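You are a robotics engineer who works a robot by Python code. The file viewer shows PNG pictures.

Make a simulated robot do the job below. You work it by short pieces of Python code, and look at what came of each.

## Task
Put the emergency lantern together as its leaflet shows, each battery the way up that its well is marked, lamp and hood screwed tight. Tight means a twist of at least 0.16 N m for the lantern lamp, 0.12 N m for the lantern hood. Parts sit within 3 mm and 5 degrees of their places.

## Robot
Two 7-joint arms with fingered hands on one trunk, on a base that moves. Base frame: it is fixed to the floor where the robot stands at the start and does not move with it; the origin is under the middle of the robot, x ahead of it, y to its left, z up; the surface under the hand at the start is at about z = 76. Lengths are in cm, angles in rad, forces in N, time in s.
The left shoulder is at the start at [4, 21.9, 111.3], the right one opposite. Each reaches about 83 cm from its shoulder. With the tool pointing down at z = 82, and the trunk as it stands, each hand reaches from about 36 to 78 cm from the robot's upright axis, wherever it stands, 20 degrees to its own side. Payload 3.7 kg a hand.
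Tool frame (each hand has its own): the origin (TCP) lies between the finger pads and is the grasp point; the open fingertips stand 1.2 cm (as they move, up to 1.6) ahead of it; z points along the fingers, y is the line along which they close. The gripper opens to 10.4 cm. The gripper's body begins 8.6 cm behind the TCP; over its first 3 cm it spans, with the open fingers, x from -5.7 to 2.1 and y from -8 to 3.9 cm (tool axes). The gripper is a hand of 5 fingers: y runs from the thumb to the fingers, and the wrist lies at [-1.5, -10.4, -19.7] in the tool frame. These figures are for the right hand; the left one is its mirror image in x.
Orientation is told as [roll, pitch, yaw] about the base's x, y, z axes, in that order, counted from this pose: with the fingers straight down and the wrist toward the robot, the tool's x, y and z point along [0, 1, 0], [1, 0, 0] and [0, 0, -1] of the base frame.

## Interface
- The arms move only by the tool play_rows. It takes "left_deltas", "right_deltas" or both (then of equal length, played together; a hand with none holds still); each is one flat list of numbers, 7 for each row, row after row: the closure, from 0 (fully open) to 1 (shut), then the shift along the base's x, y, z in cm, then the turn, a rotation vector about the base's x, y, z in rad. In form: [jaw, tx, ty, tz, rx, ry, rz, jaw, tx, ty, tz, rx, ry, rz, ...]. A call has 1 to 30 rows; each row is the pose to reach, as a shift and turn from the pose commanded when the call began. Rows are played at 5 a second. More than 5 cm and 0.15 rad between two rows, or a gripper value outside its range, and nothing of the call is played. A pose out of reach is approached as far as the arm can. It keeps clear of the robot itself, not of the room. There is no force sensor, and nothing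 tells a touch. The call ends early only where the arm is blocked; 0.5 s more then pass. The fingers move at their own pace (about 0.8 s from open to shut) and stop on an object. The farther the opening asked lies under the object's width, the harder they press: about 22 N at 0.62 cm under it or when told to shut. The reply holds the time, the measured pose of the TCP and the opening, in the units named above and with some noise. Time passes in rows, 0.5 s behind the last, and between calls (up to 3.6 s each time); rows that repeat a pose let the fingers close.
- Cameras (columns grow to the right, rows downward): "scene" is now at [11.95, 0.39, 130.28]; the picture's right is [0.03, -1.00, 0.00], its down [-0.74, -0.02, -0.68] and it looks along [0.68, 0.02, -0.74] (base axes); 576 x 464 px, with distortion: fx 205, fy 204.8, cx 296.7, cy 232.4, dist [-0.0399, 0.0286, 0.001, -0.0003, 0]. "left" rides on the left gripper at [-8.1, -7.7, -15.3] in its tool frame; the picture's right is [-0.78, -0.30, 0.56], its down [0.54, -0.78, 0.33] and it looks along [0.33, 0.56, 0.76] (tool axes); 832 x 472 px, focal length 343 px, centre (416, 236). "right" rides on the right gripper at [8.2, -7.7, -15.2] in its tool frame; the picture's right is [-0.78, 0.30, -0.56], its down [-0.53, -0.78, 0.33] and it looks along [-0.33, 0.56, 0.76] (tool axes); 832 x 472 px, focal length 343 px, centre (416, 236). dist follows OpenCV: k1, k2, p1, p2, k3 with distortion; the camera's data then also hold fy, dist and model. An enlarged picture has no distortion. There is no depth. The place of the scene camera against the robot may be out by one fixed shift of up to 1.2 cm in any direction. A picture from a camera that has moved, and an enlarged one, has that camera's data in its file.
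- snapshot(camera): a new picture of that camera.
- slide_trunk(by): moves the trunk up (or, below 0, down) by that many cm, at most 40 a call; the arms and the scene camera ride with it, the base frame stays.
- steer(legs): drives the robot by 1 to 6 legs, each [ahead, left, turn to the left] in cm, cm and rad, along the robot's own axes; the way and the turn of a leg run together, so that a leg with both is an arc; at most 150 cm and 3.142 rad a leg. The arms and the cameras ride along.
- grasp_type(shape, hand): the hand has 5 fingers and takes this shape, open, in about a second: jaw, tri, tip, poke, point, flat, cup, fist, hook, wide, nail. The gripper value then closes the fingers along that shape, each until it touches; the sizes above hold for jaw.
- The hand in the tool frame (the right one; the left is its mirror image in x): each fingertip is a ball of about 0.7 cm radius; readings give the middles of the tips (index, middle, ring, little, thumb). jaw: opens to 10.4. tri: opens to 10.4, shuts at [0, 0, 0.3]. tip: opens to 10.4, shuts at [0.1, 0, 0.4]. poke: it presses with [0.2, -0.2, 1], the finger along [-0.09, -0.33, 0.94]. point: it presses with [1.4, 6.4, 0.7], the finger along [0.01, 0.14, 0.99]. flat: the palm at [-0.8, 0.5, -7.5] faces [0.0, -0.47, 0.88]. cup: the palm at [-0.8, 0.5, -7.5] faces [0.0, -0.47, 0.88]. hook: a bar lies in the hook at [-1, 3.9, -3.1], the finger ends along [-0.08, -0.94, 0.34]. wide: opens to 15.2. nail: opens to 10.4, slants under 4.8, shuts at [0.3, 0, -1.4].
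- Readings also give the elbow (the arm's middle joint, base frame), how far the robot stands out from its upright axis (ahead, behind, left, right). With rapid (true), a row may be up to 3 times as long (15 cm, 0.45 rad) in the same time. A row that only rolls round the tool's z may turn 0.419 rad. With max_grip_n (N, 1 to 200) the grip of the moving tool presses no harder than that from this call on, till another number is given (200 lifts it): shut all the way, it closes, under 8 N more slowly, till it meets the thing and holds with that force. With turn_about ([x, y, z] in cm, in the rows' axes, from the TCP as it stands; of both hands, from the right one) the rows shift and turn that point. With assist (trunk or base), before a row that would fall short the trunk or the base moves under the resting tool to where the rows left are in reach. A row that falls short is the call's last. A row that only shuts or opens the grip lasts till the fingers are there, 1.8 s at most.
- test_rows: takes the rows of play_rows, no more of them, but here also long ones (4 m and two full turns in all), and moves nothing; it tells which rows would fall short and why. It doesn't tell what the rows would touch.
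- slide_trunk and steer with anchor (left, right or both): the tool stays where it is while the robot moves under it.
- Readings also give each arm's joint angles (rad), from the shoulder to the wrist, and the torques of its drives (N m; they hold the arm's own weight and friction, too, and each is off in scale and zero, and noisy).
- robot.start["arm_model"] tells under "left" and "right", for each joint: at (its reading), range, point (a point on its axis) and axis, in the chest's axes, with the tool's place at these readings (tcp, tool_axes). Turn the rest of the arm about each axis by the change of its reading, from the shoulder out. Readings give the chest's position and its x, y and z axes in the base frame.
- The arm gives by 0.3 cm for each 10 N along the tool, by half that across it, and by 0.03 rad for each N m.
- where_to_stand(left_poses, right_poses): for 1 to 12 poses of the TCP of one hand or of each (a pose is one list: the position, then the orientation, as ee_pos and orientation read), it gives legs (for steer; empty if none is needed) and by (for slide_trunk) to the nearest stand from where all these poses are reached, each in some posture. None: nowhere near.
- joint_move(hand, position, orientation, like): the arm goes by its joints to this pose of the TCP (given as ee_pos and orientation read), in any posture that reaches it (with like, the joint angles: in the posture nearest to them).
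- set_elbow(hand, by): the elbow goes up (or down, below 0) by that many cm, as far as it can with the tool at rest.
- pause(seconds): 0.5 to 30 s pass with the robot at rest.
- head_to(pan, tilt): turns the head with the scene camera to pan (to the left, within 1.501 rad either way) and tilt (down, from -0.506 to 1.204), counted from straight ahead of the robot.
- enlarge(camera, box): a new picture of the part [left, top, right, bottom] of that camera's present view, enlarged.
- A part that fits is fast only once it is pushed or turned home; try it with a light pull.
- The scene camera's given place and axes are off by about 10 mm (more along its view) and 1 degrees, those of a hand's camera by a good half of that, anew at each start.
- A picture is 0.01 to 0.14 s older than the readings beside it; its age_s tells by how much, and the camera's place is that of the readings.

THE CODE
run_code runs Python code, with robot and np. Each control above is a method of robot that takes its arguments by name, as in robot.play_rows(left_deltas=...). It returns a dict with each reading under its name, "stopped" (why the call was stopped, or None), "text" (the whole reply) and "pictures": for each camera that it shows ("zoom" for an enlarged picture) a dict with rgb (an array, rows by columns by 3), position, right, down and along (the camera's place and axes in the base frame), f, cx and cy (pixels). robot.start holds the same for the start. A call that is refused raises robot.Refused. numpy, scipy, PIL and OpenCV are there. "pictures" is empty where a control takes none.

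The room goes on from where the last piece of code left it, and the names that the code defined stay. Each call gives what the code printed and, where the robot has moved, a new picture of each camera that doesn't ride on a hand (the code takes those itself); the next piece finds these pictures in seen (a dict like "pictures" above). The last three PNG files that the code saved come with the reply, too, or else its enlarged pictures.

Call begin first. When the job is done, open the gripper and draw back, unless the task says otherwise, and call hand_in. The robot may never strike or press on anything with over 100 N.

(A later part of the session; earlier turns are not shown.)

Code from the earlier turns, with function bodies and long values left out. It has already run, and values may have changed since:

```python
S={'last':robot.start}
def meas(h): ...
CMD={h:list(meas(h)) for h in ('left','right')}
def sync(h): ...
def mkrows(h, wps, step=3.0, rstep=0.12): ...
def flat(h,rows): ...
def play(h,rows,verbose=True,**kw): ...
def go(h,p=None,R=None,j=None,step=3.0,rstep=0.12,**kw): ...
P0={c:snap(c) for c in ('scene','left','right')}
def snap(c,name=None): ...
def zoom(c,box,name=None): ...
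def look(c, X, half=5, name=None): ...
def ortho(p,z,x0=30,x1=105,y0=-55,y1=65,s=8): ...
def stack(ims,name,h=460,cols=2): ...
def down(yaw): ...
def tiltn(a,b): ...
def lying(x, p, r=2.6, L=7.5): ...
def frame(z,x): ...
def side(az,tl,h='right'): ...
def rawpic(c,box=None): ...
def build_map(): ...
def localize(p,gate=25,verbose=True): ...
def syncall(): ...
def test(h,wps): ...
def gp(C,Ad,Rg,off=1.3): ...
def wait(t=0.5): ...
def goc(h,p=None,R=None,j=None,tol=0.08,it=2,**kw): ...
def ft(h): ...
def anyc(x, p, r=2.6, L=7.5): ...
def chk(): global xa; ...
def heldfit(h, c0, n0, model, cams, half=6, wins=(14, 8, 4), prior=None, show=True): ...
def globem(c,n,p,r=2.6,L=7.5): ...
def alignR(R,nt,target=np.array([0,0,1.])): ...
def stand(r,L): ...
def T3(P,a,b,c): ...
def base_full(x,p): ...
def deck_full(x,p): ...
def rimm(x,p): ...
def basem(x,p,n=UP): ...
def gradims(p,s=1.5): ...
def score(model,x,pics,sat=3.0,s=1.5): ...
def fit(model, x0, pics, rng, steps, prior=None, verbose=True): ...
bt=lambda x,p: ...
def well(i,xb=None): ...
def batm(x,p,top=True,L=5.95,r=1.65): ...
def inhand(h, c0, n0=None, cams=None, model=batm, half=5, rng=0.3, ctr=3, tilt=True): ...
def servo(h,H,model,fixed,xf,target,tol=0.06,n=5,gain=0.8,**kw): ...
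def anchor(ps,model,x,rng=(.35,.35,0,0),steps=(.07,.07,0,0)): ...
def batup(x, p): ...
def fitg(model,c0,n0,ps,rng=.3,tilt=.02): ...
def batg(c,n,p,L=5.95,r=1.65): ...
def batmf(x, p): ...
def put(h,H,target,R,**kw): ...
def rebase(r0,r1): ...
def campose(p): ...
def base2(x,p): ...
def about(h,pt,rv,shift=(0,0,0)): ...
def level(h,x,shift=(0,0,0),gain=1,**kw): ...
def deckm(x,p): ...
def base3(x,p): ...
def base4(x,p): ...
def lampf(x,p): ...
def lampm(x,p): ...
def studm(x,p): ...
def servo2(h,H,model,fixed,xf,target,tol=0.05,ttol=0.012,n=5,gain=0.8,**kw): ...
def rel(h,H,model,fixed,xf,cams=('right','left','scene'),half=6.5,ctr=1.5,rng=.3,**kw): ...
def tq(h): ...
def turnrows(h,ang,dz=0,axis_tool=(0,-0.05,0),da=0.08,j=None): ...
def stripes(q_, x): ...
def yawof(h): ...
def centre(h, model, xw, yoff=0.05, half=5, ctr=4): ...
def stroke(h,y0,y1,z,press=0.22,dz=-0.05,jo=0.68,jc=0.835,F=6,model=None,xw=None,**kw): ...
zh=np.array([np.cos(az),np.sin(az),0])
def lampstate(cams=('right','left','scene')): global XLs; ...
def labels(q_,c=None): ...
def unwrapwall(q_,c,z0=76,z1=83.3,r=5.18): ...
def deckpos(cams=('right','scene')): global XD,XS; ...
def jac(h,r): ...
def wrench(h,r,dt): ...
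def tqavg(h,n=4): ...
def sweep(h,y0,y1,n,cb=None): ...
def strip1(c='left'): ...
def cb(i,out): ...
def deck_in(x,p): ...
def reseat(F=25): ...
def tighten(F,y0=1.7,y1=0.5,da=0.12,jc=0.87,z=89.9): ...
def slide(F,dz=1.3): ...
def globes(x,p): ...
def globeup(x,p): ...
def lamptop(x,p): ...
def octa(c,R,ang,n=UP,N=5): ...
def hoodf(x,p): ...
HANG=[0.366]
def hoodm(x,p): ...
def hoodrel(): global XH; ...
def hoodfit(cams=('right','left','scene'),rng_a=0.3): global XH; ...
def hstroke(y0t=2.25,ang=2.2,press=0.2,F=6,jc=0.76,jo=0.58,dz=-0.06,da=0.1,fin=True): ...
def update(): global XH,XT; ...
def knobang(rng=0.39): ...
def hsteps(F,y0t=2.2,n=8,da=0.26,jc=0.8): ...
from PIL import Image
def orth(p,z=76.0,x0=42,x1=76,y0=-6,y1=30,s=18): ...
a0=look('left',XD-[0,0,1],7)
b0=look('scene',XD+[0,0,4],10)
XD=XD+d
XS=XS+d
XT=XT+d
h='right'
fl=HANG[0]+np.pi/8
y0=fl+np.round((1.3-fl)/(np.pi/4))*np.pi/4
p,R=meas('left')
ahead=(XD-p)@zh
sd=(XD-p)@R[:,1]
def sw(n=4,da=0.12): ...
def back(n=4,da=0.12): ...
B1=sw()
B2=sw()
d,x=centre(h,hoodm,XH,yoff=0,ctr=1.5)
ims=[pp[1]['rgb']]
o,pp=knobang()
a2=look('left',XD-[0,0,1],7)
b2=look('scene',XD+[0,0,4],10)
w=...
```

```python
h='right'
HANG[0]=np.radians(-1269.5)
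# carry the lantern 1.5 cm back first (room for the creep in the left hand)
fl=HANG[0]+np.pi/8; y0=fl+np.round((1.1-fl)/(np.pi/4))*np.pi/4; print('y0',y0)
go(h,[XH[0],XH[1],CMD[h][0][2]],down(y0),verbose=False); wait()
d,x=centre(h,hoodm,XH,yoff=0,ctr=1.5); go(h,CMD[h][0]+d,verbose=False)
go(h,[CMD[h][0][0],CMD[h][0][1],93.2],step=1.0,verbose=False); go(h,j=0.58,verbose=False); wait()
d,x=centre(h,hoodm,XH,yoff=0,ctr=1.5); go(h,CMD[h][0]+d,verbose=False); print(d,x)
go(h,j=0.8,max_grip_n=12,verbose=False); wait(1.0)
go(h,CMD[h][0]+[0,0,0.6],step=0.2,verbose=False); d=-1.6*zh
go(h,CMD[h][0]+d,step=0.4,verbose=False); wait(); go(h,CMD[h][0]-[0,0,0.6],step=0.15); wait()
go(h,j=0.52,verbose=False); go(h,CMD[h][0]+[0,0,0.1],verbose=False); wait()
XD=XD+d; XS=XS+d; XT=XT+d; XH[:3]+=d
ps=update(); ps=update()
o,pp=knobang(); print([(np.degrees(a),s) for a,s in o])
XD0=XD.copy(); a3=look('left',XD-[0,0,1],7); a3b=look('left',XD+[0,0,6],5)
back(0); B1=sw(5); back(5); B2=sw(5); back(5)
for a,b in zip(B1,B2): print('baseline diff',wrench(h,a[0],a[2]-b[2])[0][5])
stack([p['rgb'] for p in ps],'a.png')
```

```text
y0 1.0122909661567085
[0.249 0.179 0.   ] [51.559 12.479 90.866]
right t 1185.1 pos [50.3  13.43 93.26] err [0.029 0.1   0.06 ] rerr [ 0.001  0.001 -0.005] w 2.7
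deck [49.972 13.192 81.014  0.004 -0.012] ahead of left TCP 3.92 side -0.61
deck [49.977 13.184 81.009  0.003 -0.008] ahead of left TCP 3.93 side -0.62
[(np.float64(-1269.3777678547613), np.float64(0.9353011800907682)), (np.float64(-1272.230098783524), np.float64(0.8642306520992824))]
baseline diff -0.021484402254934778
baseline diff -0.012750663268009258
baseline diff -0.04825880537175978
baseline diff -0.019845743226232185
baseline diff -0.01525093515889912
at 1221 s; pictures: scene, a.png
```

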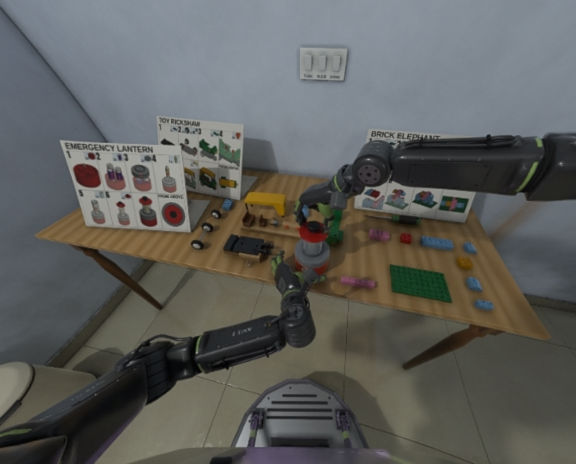

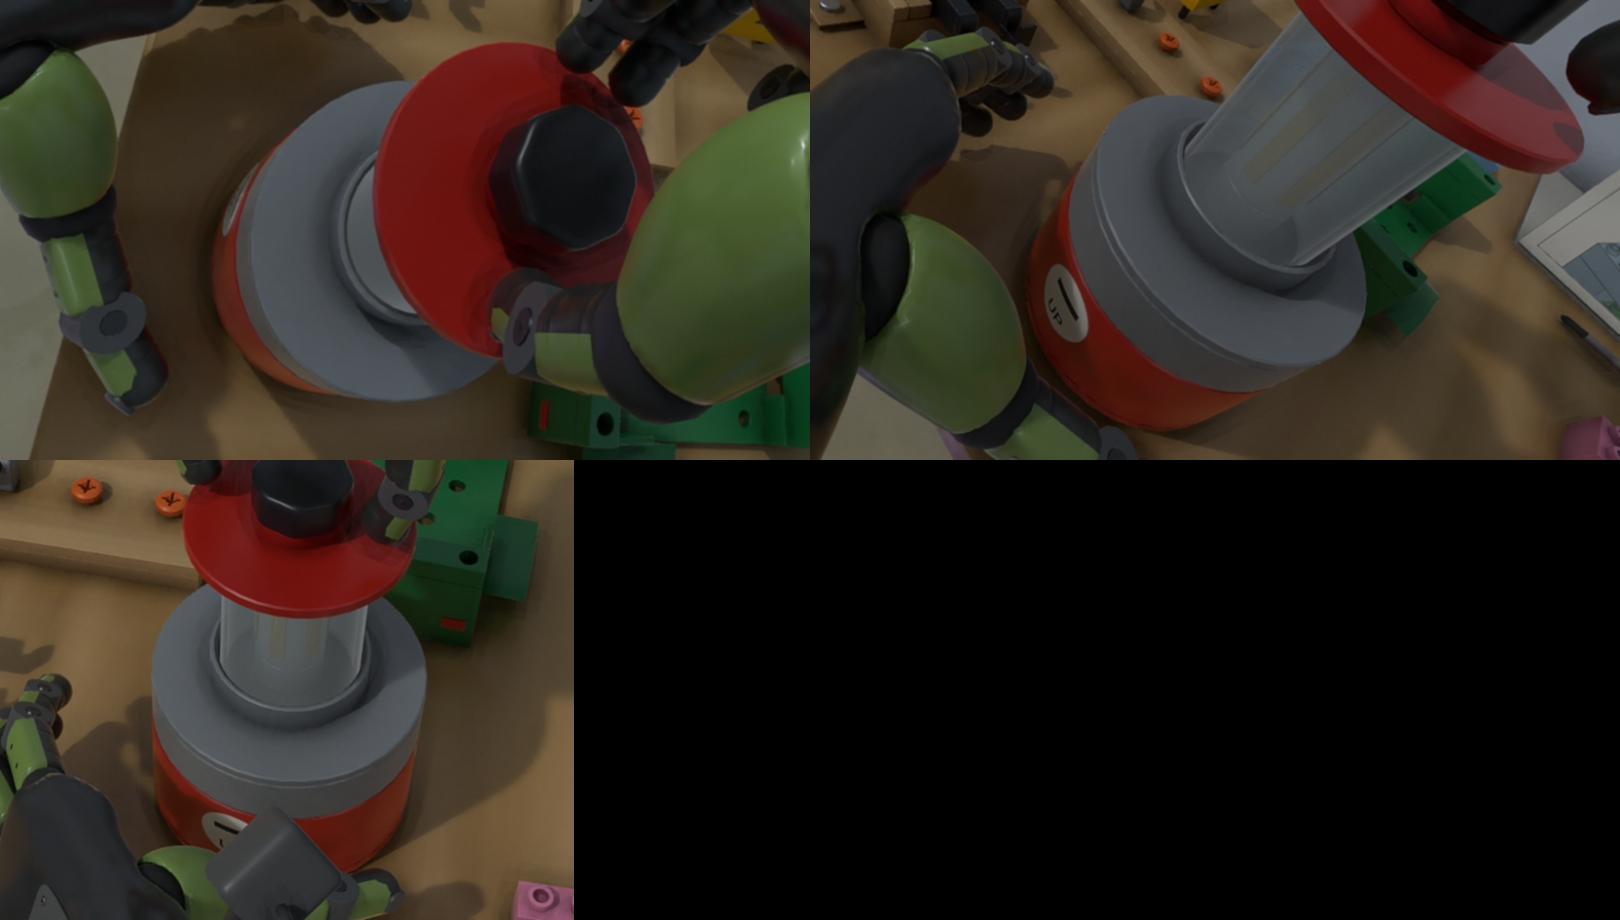

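```python
h='right'
go(h,j=0.45,verbose=False); go(h,CMD[h][0]+[0,0,3],verbose=False)
p,R=meas('left'); ahead=(XD-p)@zh; sd=(XD-p)@R[:,1]
go('left',CMD['left'][0]+(sd+0.35)*CMD['left'][1][:,1],step=0.5,verbose=False)
go('left',CMD['left'][0]+(ahead+0.2)*zh,step=0.5,verbose=False)
go('left',j=0.45,max_grip_n=18,verbose=False); wait(2.0); print('left',S['last']['left_gripper_width'])
ps=update(); ps=update()
go(h,[XH[0],XH[1],CMD[h][0][2]],verbose=False); wait()
d,x=centre(h,hoodm,XH,yoff=0,ctr=1.5); go(h,CMD[h][0]+d,verbose=False)
go(h,[CMD[h][0][0],CMD[h][0][1],93.3],step=1.0,verbose=False); go(h,j=0.55,verbose=False); back(0)
d,x=centre(h,hoodm,XH,yoff=0,ctr=1.5); go(h,CMD[h][0]+d,verbose=False); print(d,x); XH[:2]=x[:2]
o,pp=knobang(); print([(np.degrees(a),s) for a,s in o]); ims=[pp[1]['rgb']]
go(h,j=0.86,max_grip_n=20,verbose=False); wait(0.8)
for i in range(5):
    L=sw(1)[0]; b=(B1[i][2]+B2[i][2])/2; bm=(B1[i][1]+B2[i][1])/2
    HANG[0]-=0.06; o,pp=knobang(); ims.append(pp[1]['rgb']); w=wrench(h,L[0],L[2]-b)[0]
    print(i,'static',w,'first',round(wrench(h,L[0],L[1]-bm)[0][5],3),'w',L[0]['right_gripper_width'],'knob',[(round(float(np.degrees(a)),1),round(float(s),2)) for a,s in o],'Lw',S['last']['left_gripper_width'])
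    if w[5]<-0.30: break
go(h,j=0.55,verbose=False); wait()
o,pp=knobang(); print([(np.degrees(a),s) for a,s in o]); ims.append(pp[1]['rgb'])
stack(ims,'a.png',h=330,cols=4)
```

```text
left 9.25
deck [50.616 13.089 80.897  0.014 -0.013] ahead of left TCP 0.36 side -0.08
deck [50.6   13.091 80.883  0.003 -0.004] ahead of left TCP 0.34 side -0.09
[-0.168 -0.124  0.   ] [50.712 13.076 90.866]
[(np.float64(-1269.796036126792), np.float64(0.9309022257497237)), (np.float64(-1270.2886171648256), np.float64(0.8648252547930404))]
0 static [ 0.17  -2.157 -0.49  -0.019  0.024 -0.147] first 0.005 w 2.3 knob [(-1271.3, 0.88), (-1267.5, 0.78)] Lw 9.29
1 static [ 0.186 -0.452 -0.424 -0.023  0.024 -0.145] first -0.226 w 2.31 knob [(-1279.3, 0.83), (-1280.6, 0.61)] Lw 9.29
2 static [ 0.312 -1.386  1.235  0.002  0.037 -0.212] first -0.246 w 2.37 knob [(-1287.4, 0.78), (-1293.4, 0.54)] Lw 9.29
3 static [ 0.055 -2.387 -0.778 -0.035  0.03  -0.256] first -0.275 w 2.34 knob [(-1289.6, 0.78), (-1297.9, 0.6)] Lw 9.3
4 static [-0.172 -2.647 -0.18  -0.029  0.054 -0.263] first -0.19 w 2.36 knob [(-1292.7, 0.74), (-1267.7, 0.49)] Lw 9.32
[(np.float64(-1298.8515742056313), np.float64(0.9146377628524713)), (np.float64(-1298.0711654069369), np.float64(0.7464760482939501))]
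at 1253 s; pictures: scene, a.png
```

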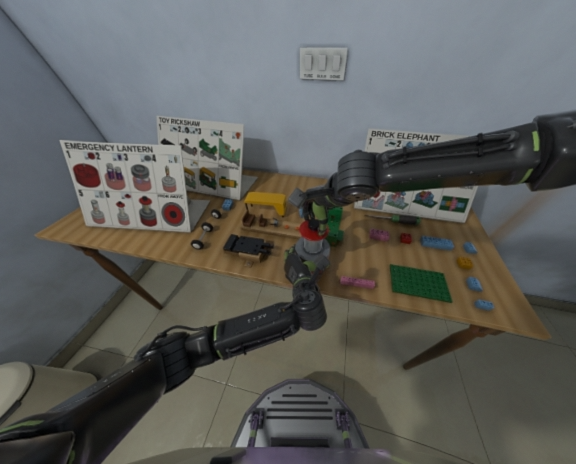

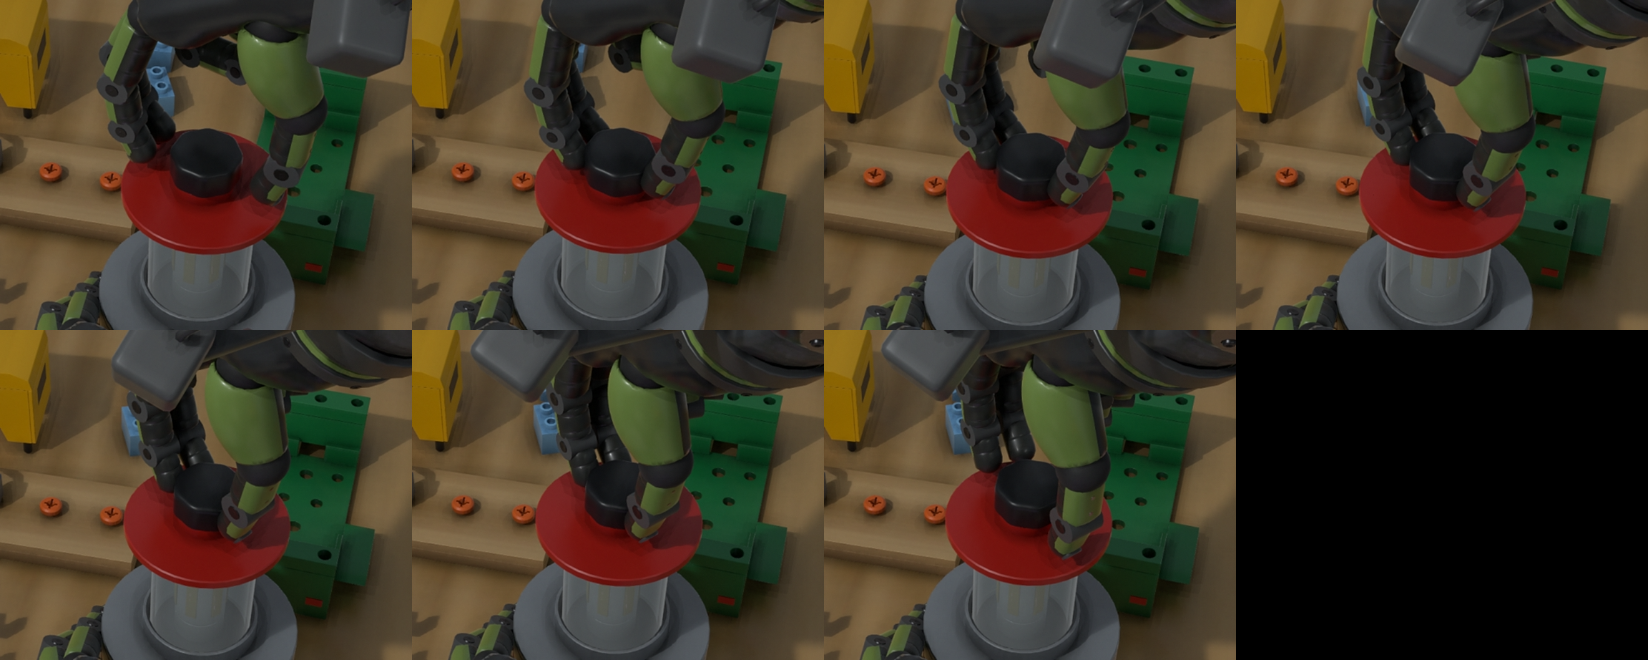

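```python
h='right'
go(h,j=0.45,verbose=False); go(h,CMD[h][0]+[0,0,4],verbose=False); go(h,R=down(0.9),verbose=False)
go('left',j=0.12,verbose=False)
go('left',CMD['left'][0]-4.3*zh,step=1.0,verbose=False); wait()
ps=update(); ps=update()
HANG[0]=np.radians(-1298.5); o,pp=knobang(); print([(np.degrees(a),s) for a,s in o])
a4=look('left',XD-[0,0,1],7); a4b=look('left',XD+[0,0,6],5)
def ul(q_,c,r=1.4):
    im=unwrapwall(q_,c,84.0,90.0,r).astype(np.float32); g=im[30:]; m=g[g.sum(2)>30].mean(0)
    return np.clip((im-m)*3+128,0,255).astype(np.uint8)
w=[unwrapwall(a3,XD0),unwrapwall(a4,XD),ul(a0,np.array([52.94,11.82,80.86])),ul(a3b,XD0),ul(a4b,XD)]
Image.fromarray(np.vstack(w)).save('w.png')
stack([a3['rgb'],a3b['rgb'],a4['rgb'],a4b['rgb']],'a.png',cols=2)
```

```text
deck [50.649 12.994 80.873  0.003  0.009] ahead of left TCP 4.84 side -0.31
deck [50.663 12.998 80.852  0.007  0.006] ahead of left TCP 4.85 side -0.3
[(np.float64(-1295.4957534039288), np.float64(0.9709496697173139)), (np.float64(-1295.378013022727), np.float64(0.9512013161154371))]
at 1259 s; pictures: scene, w.png, a.png
```

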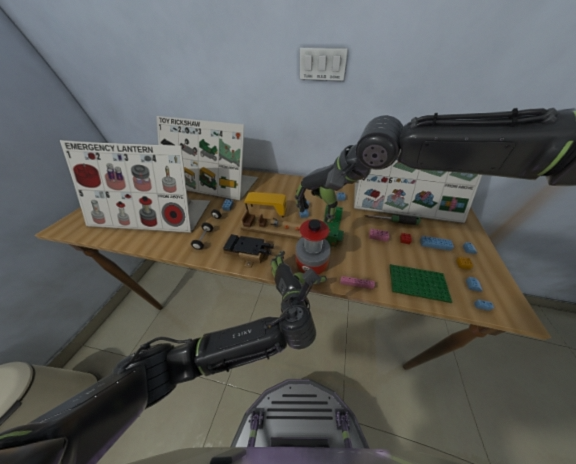

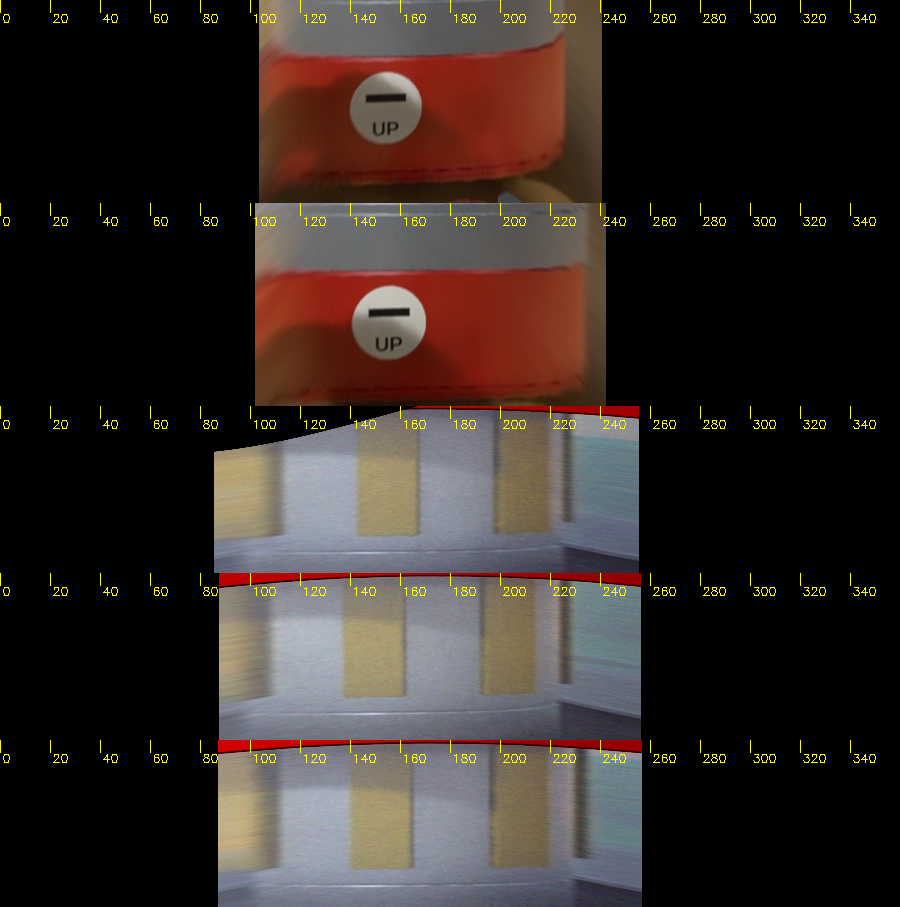

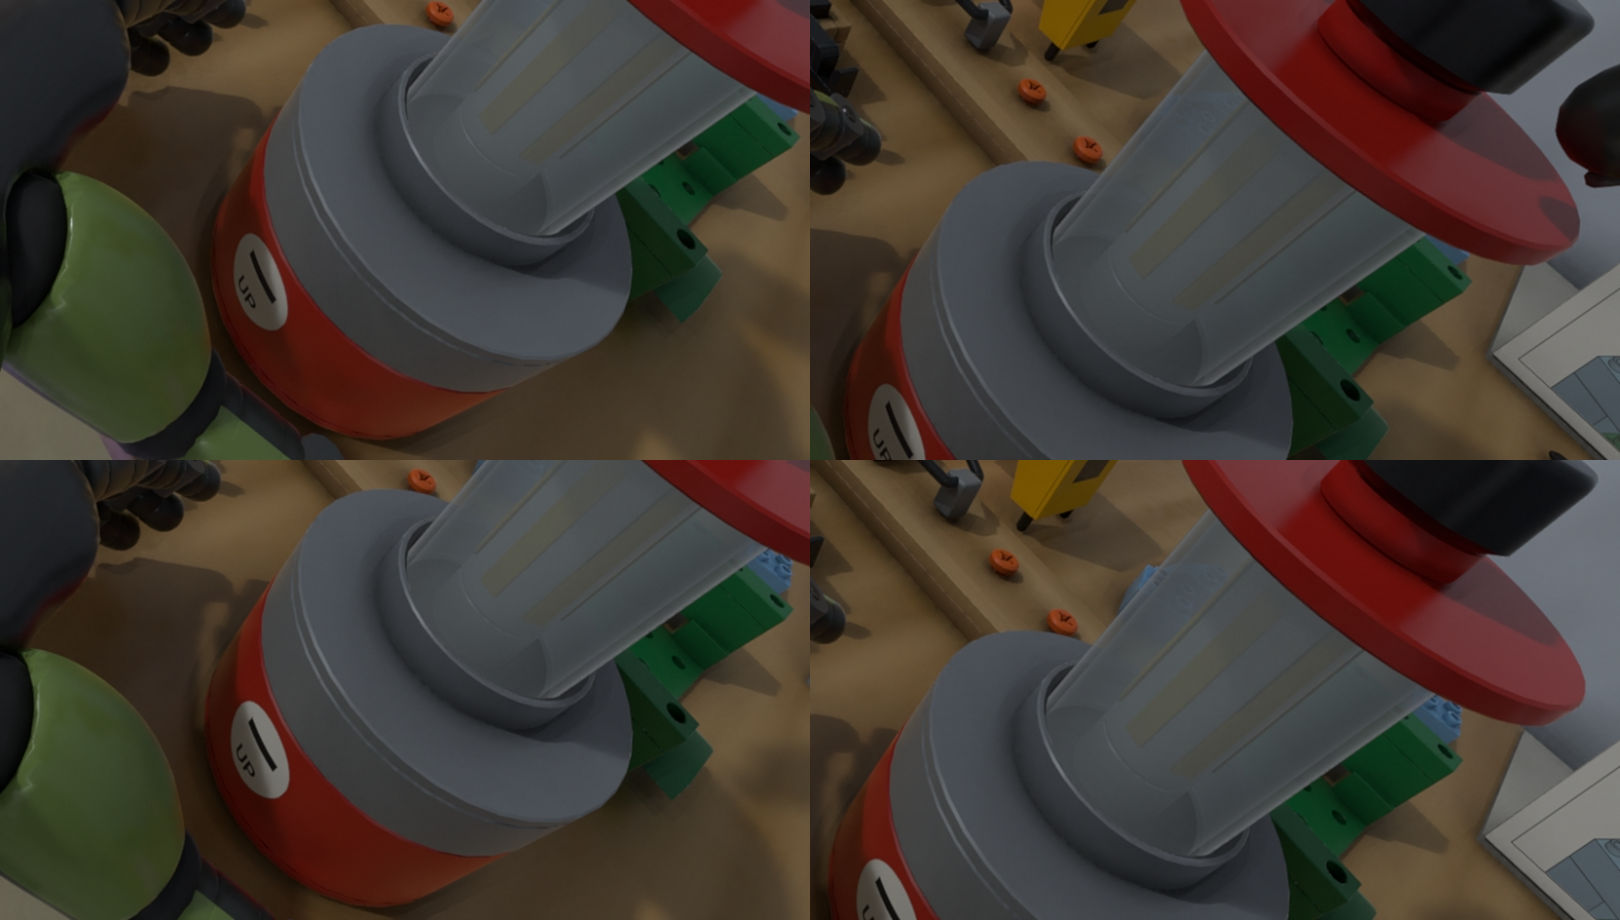

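```python
ps=hoodfit(rng_a=0.2)
go('right',CMD['right'][0]+[0,0,5],j=0.2,verbose=False)
print(test('right',[46,-10,104],down(0.5)) if False else '')
go('right',[46,-10,104],down(0.5))
go('left',CMD['left'][0]-4*zh+[0,0,2],step=1.0,verbose=False)
side1=look('left',XD+[0,0,5],11)
go('left',CMD['left'][0]+[-2,6,14],step=2.0,j=0.1); wait()
fin=look('scene',XD+[0,0,5],12)
stack([side1['rgb'],fin['rgb']],'a.png',h=600)
```

```text
shifts  right [0.01 0.02] 0.45 left [-0.05 -0.  ] 0.54 scene [-0.05  0.07] 0.61
HOOD above globe 0.161 xy [-0.044 -0.051] tilt [-0.004  0.004] ang -1294.3

right t 1261.8 pos [ 45.97 -10.04 104.09] err [-0.03 -0.04  0.09] rerr [-0.002 -0.005  0.002] w 8.16
left t 1265.3 pos [41.62 23.99 95.73] err [ 0.114 -0.183 -0.02 ] rerr [-0.002  0.003  0.002] w 13.51
at 1266 s; pictures: scene, a.png
```

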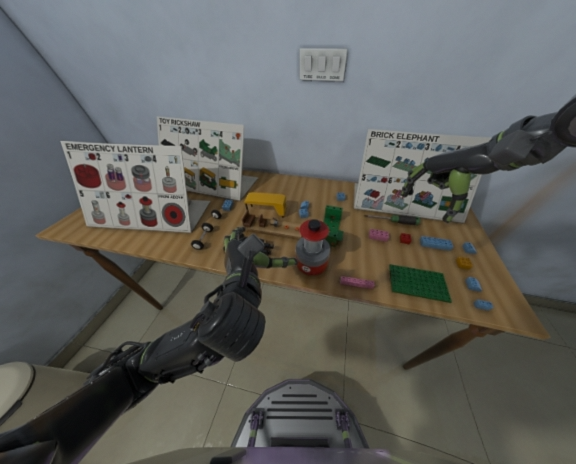

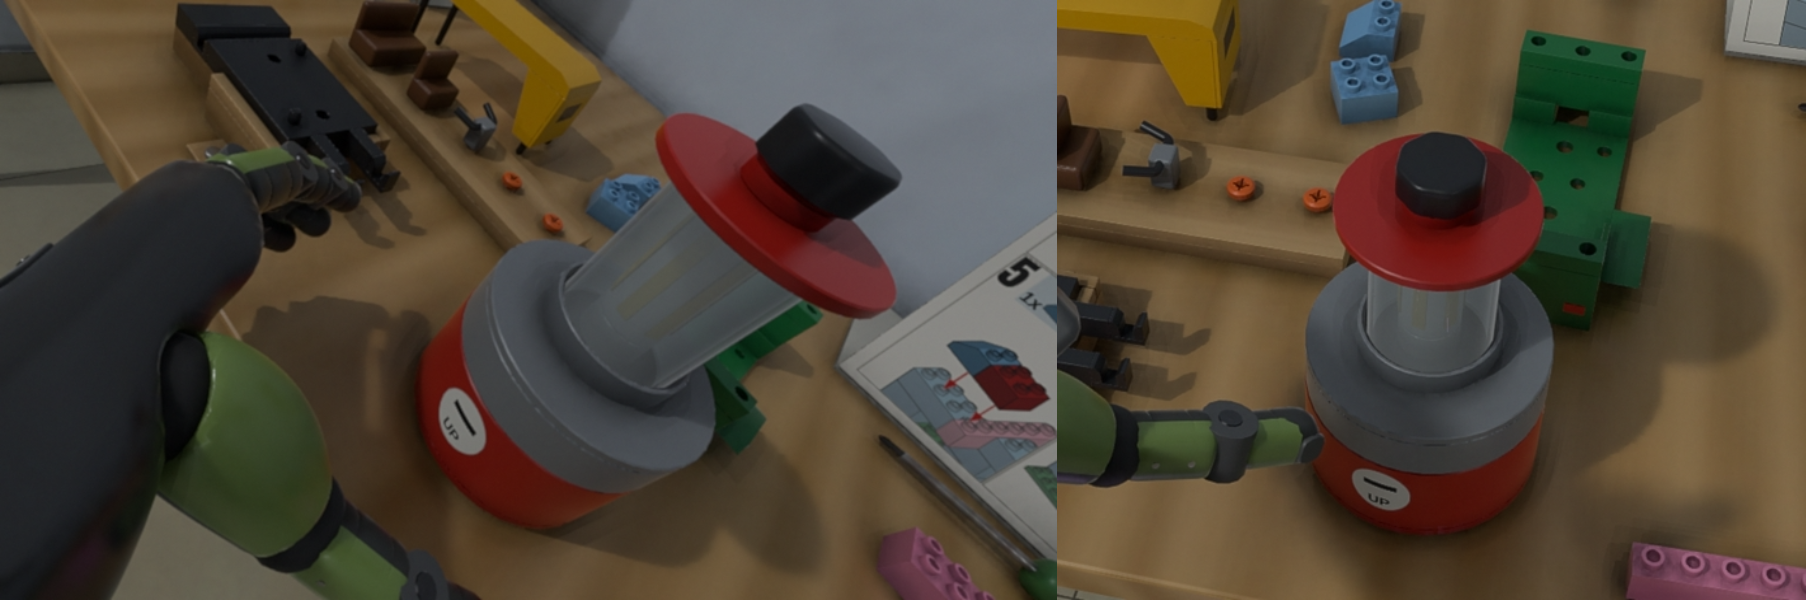

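```python
go('left',CMD['left'][0]+[-3,12,8],step=2.0); wait()
go('right',[42,-22,108],down(0.4)); wait()
leaf=zoom('scene',[50,130,200,240])
fin=look('scene',XD+[0,0,5],12)
now=snap('scene')
a=ortho(P0['scene'],76.5,35,100,-55,80,9); b=ortho(now,76.5,35,100,-55,80,9)
Image.fromarray(np.vstack([a,b])).save('w.png')
stack([leaf['rgb'],fin['rgb']],'a.png',h=640)
```

```text
left t 1266.2 pos [41.45 24.6  95.92] err [  2.944 -11.573  -7.83 ] rerr [-0.002  0.001  0.001] w 13.51
right t 1268.4 pos [ 41.98 -22.07 108.11] err [-0.02 -0.07  0.11] rerr [ 0.002 -0.001 -0.002] w 8.16
at 1269 s; pictures: scene, w.png, a.png
```

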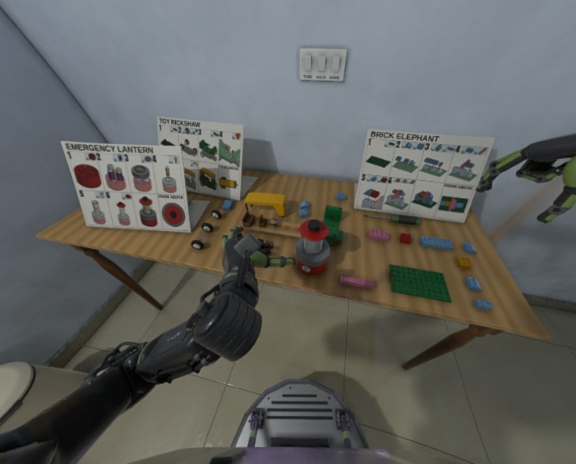

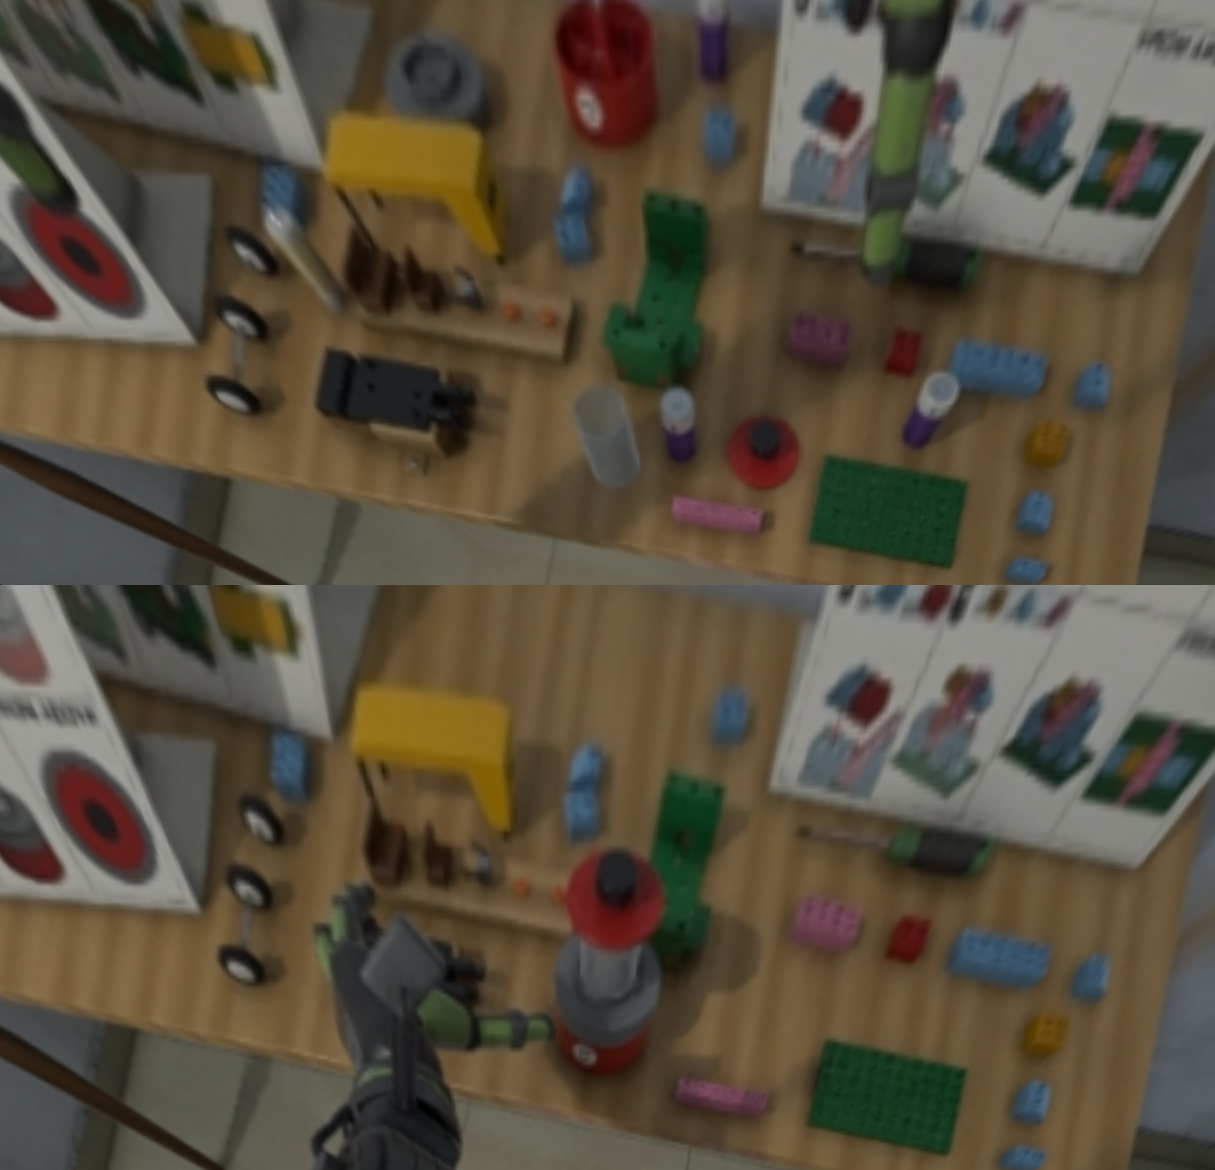

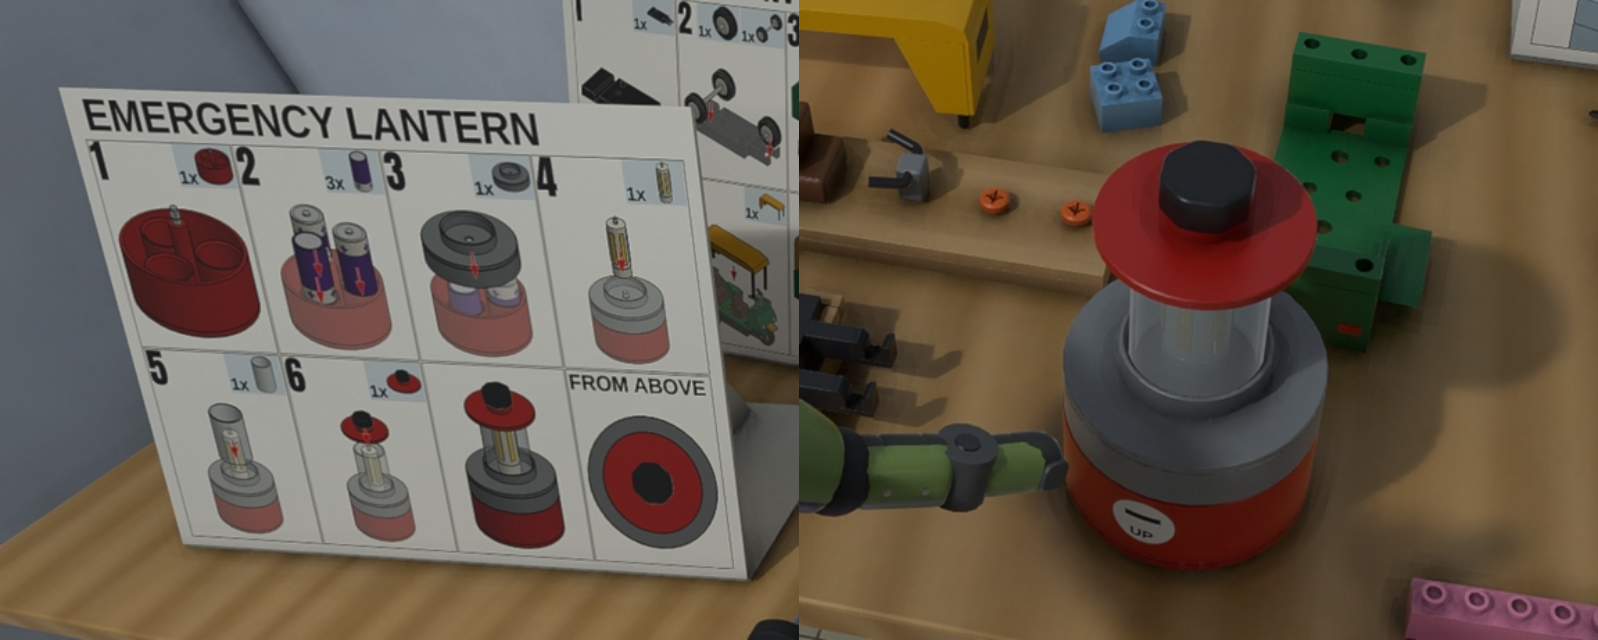

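```python
sync('left'); p0,R0=CMD['left']
print(S['last']['left_joint angles'])
for d in ([-3,12,8],[0,10,5],[3,10,6],[0,0,10],[-6,0,5],[0,14,0]):
    r=robot.test_rows(left_deltas=[0.1,*d,0,0,0]); print(d,r['text'][:260].replace('\n',' '))
```

```text
[0.435, 0.37, -0.983, 2.51, -0.494, -1.869, 2.143]
[-3, 12, 8] left hand would fall short: row 1 (row 1: joint 4 at its end (1 is at the shoulder); short by 14.7 cm and 0.0 rad; the last pose is in reach with the trunk moved by -20.0 cm; with assist the robot looks for a place from which the rows are in reach) left finger
[0, 10, 5] left hand would fall short: row 1 (row 1: joint 4 at its end (1 is at the shoulder); short by 11.1 cm and 0.0 rad; the last pose is in reach with the trunk moved by -20.0 cm; with assist the robot looks for a place from which the rows are in reach) left finger
[3, 10, 6] left hand would fall short: row 1 (row 1: joint 4 at its end (1 is at the shoulder); short by 11.8 cm and 0.0 rad; the last pose is in reach with the trunk moved by 10.0 cm; with assist the robot looks for a place from which the rows are in reach) left fingert
[0, 0, 10] left hand would fall short: row 1 (row 1: joint 4 at its end (1 is at the shoulder); short by 9.8 cm and 0.0 rad; the last pose is in reach with the trunk moved by -10.0 cm; with assist the robot looks for a place from which the rows are in reach) left fingert
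[-6, 0, 5] left hand would fall short: row 1 (row 1: joint 4 at its end (1 is at the shoulder); short by 7.8 cm and 0.0 rad; the last pose is in reach with the trunk moved by -20.0 cm; with assist the robot looks for a place from which the rows are in reach) left fingert
[0, 14, 0] left hand would fall short: row 1 (row 1: joint 4 at its end (1 is at the shoulder); short by 13.8 cm and 0.0 rad; the last pose is in reach with the trunk moved by 10.0 cm; with assist the robot looks for a place from which the rows are in reach) left fingert
at 1269 s; pictures: scene
```

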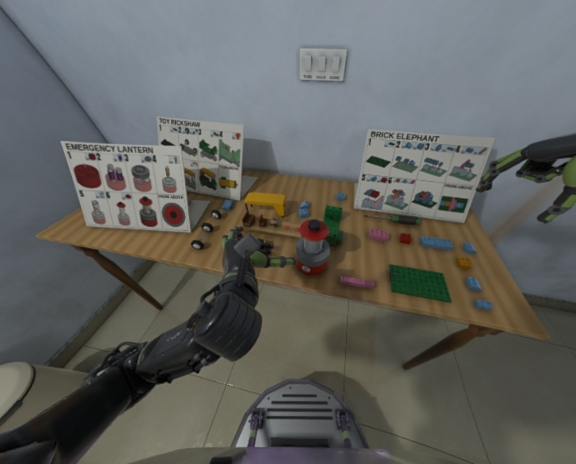

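```python
from scipy.spatial.transform import Rotation as Rot
print(S['last']['trunk travel left (down, up)'])
done=False
for tgt,Rt in (([44,36,104],down(-0.4)),([46,34,102],down(-0.6)),([44,36,104],down(0))):
    rows=mkrows('left',[(np.array(tgt,float),Rt,0.1)],2.0,0.12)
    r=robot.test_rows(left_deltas=flat('left',rows)); print(tgt,r['text'][:200].replace('\n',' '))
    if 'fall short' not in r['text'][:60]:
        play('left',rows); done=True; break
wait(1.0)
fin=look('scene',XD+[0,0,5],12); now=snap('scene')
x=fit(deckm,[*XD,0,0],[fin],[.4,.4,0,0,0],[.08,.08,.05,.01,.01],verbose=False); print(x,XD)
a=ortho(P0['scene'],76.5,35,100,-55,80,9); b=ortho(now,76.5,35,100,-55,80,9)
Image.fromarray(np.vstack([a,b])).save('w.png')
stack([fin['rgb'],zoom('scene',[270,25,380,105])['rgb']],'a.png',h=560)
```

```text
[-36.9, 10.3]
[44, 36, 104] left hand would fall short: row 1, 2, 3, 4, 5, 6, 7, 8 (row 1: joint 4 at its end (1 is at the shoulder); short by 1.7 cm and 0.052 rad; the last pose is in reach with the trunk moved by -5.0 cm; with
[46, 34, 102] left hand would fall short: row 1, 2, 3, 4, 5, 6, 7 (row 1: joint 4 at its end (1 is at the shoulder); short by 1.7 cm and 0.087 rad; another posture of the arm reaches the last pose; with assist the 
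[44, 36, 104] left hand would fall short: row 1, 2, 3, 4, 5, 6, 7, 8 (row 1: joint 4 at its end (1 is at the shoulder); short by 1.6 cm and 0.0 rad; the last pose is in reach with the trunk moved by -15.0 cm; with 
[50.767 12.919 80.951 -0.036 -0.009] [50.663 12.998 80.86 ]
at 1270 s; pictures: scene, w.png, a.png
```

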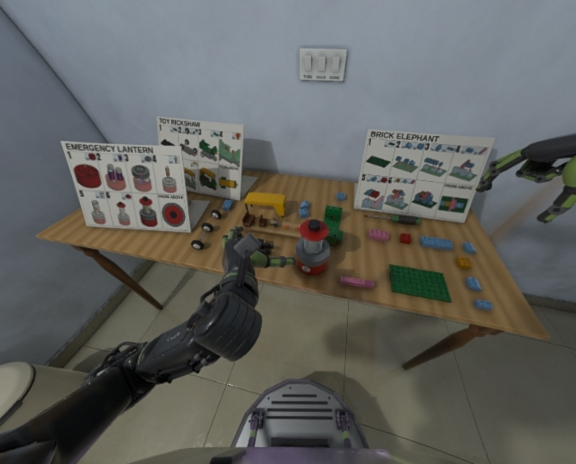

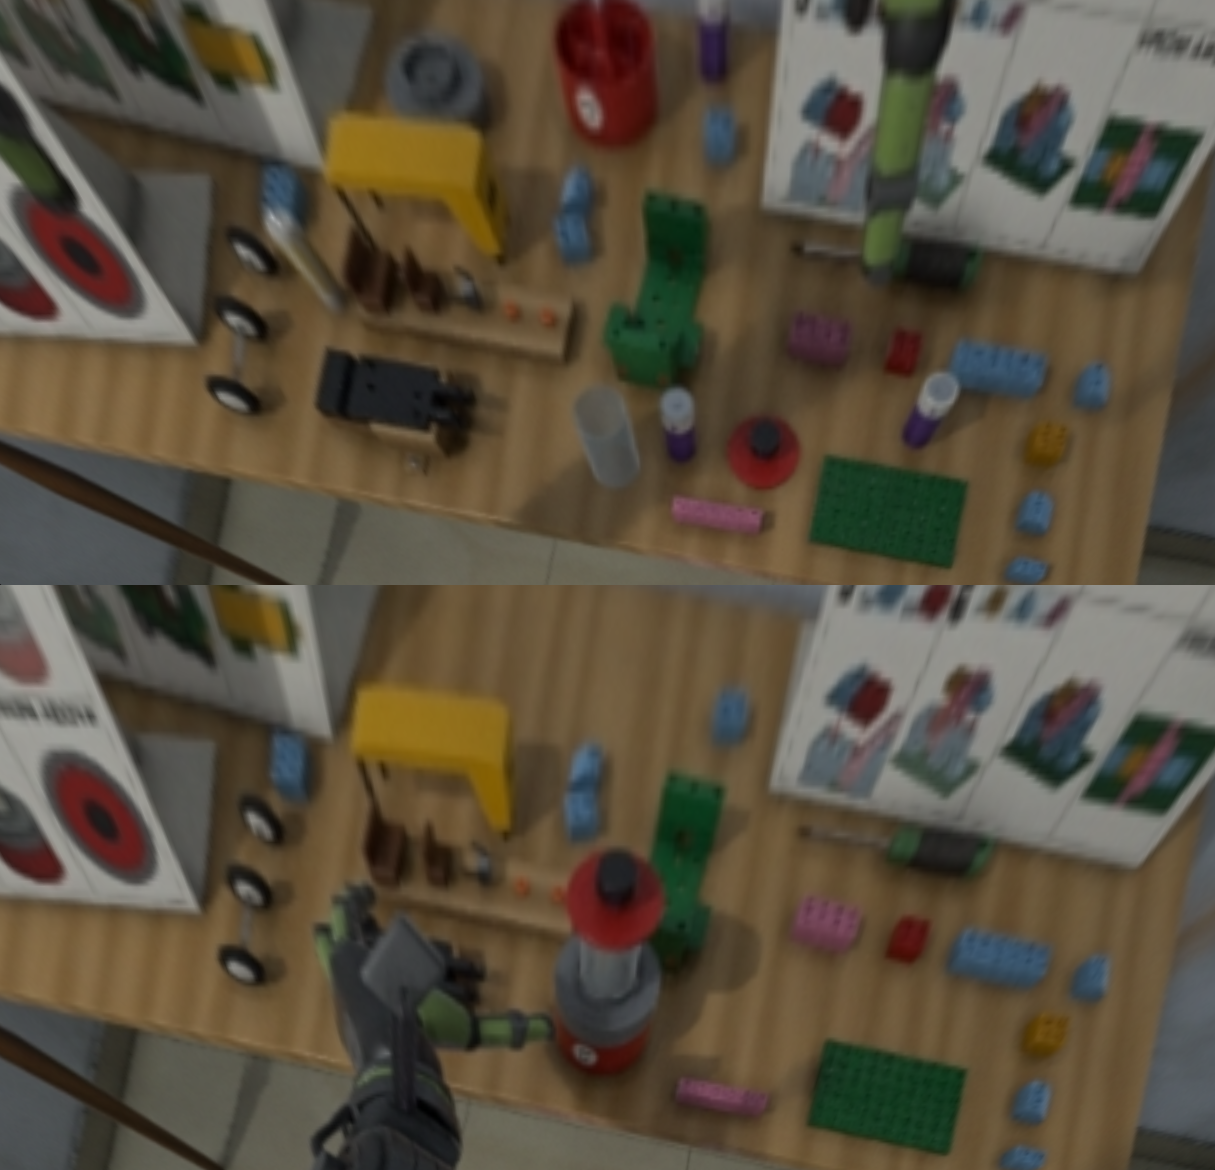

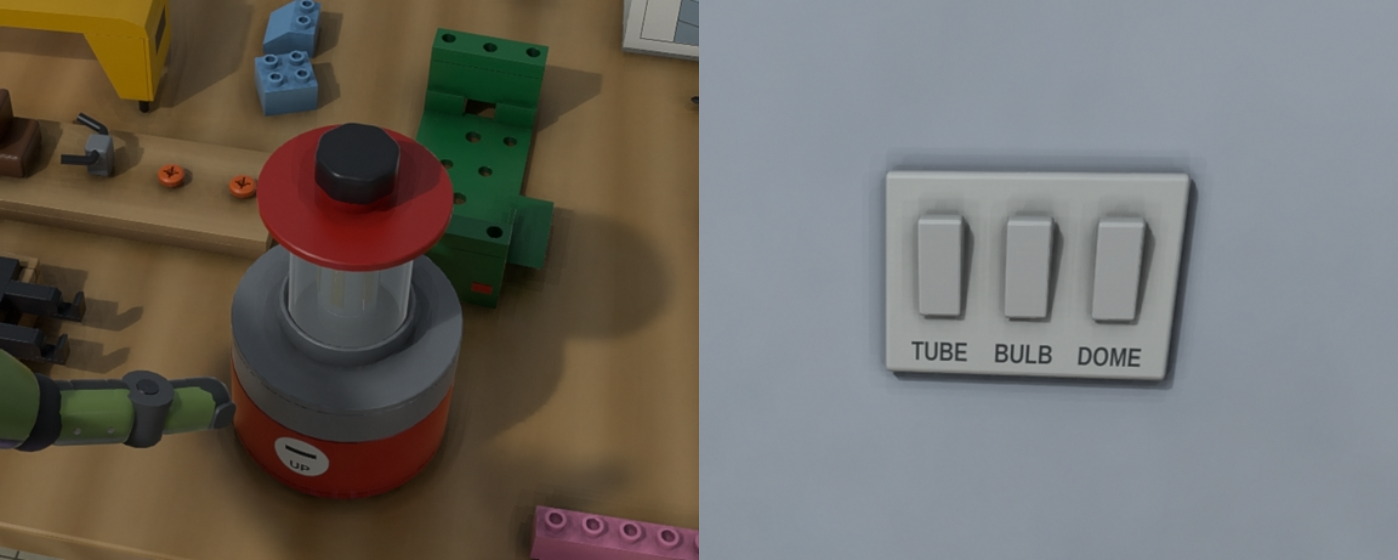

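```python
r=robot.slide_trunk(by=8); print(r['stopped'])
r=robot.steer(legs=[[-12,0,0]]); print(r['stopped'], r['robot x, y, heading'], r['left_ee_pos'], r['right_ee_pos'], r['left_gripper_width'], r['right_gripper_width'])
robot.pause(seconds=2)
z1=robot.enlarge(camera='scene',box=[190,160,400,300])['pictures']['zoom']['rgb']
z2=robot.enlarge(camera='scene',box=[270,185,360,265])['pictures']['zoom']['rgb']
stack([z1,z2],'a.png',h=600)
```

```text
None
None [-12.2, 17.11, 0.002] [29.32, 24.43, 104.09] [29.83, -22.08, 115.94] 13.51 8.16
at 1275 s; pictures: scene, a.png
```

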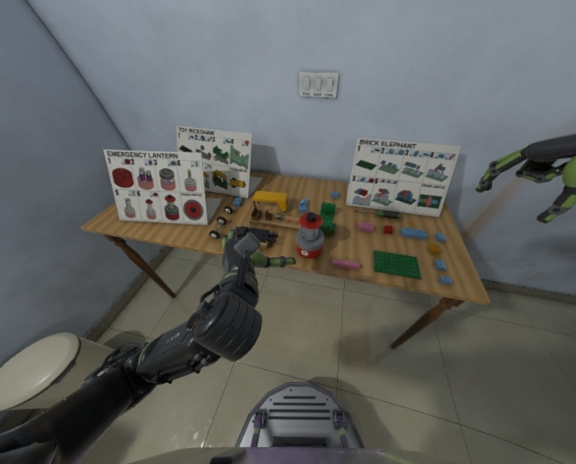

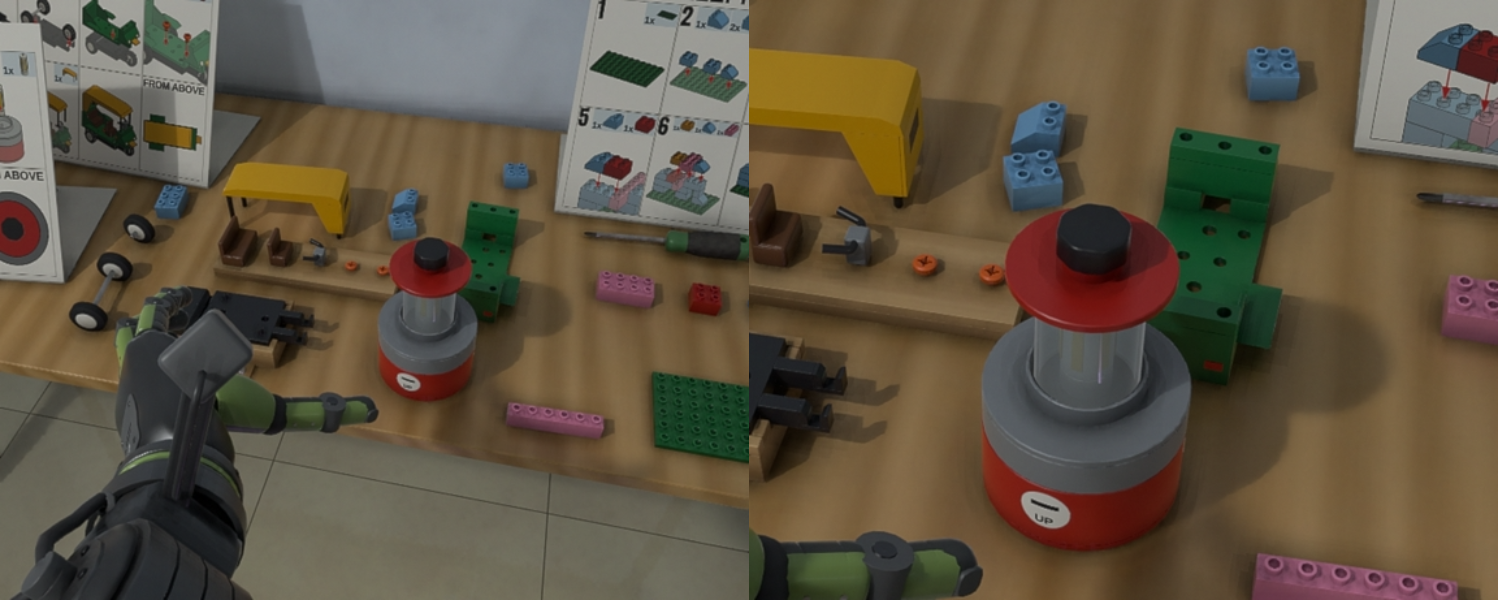

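Request:
hand_in()

```text
Handed in.
```

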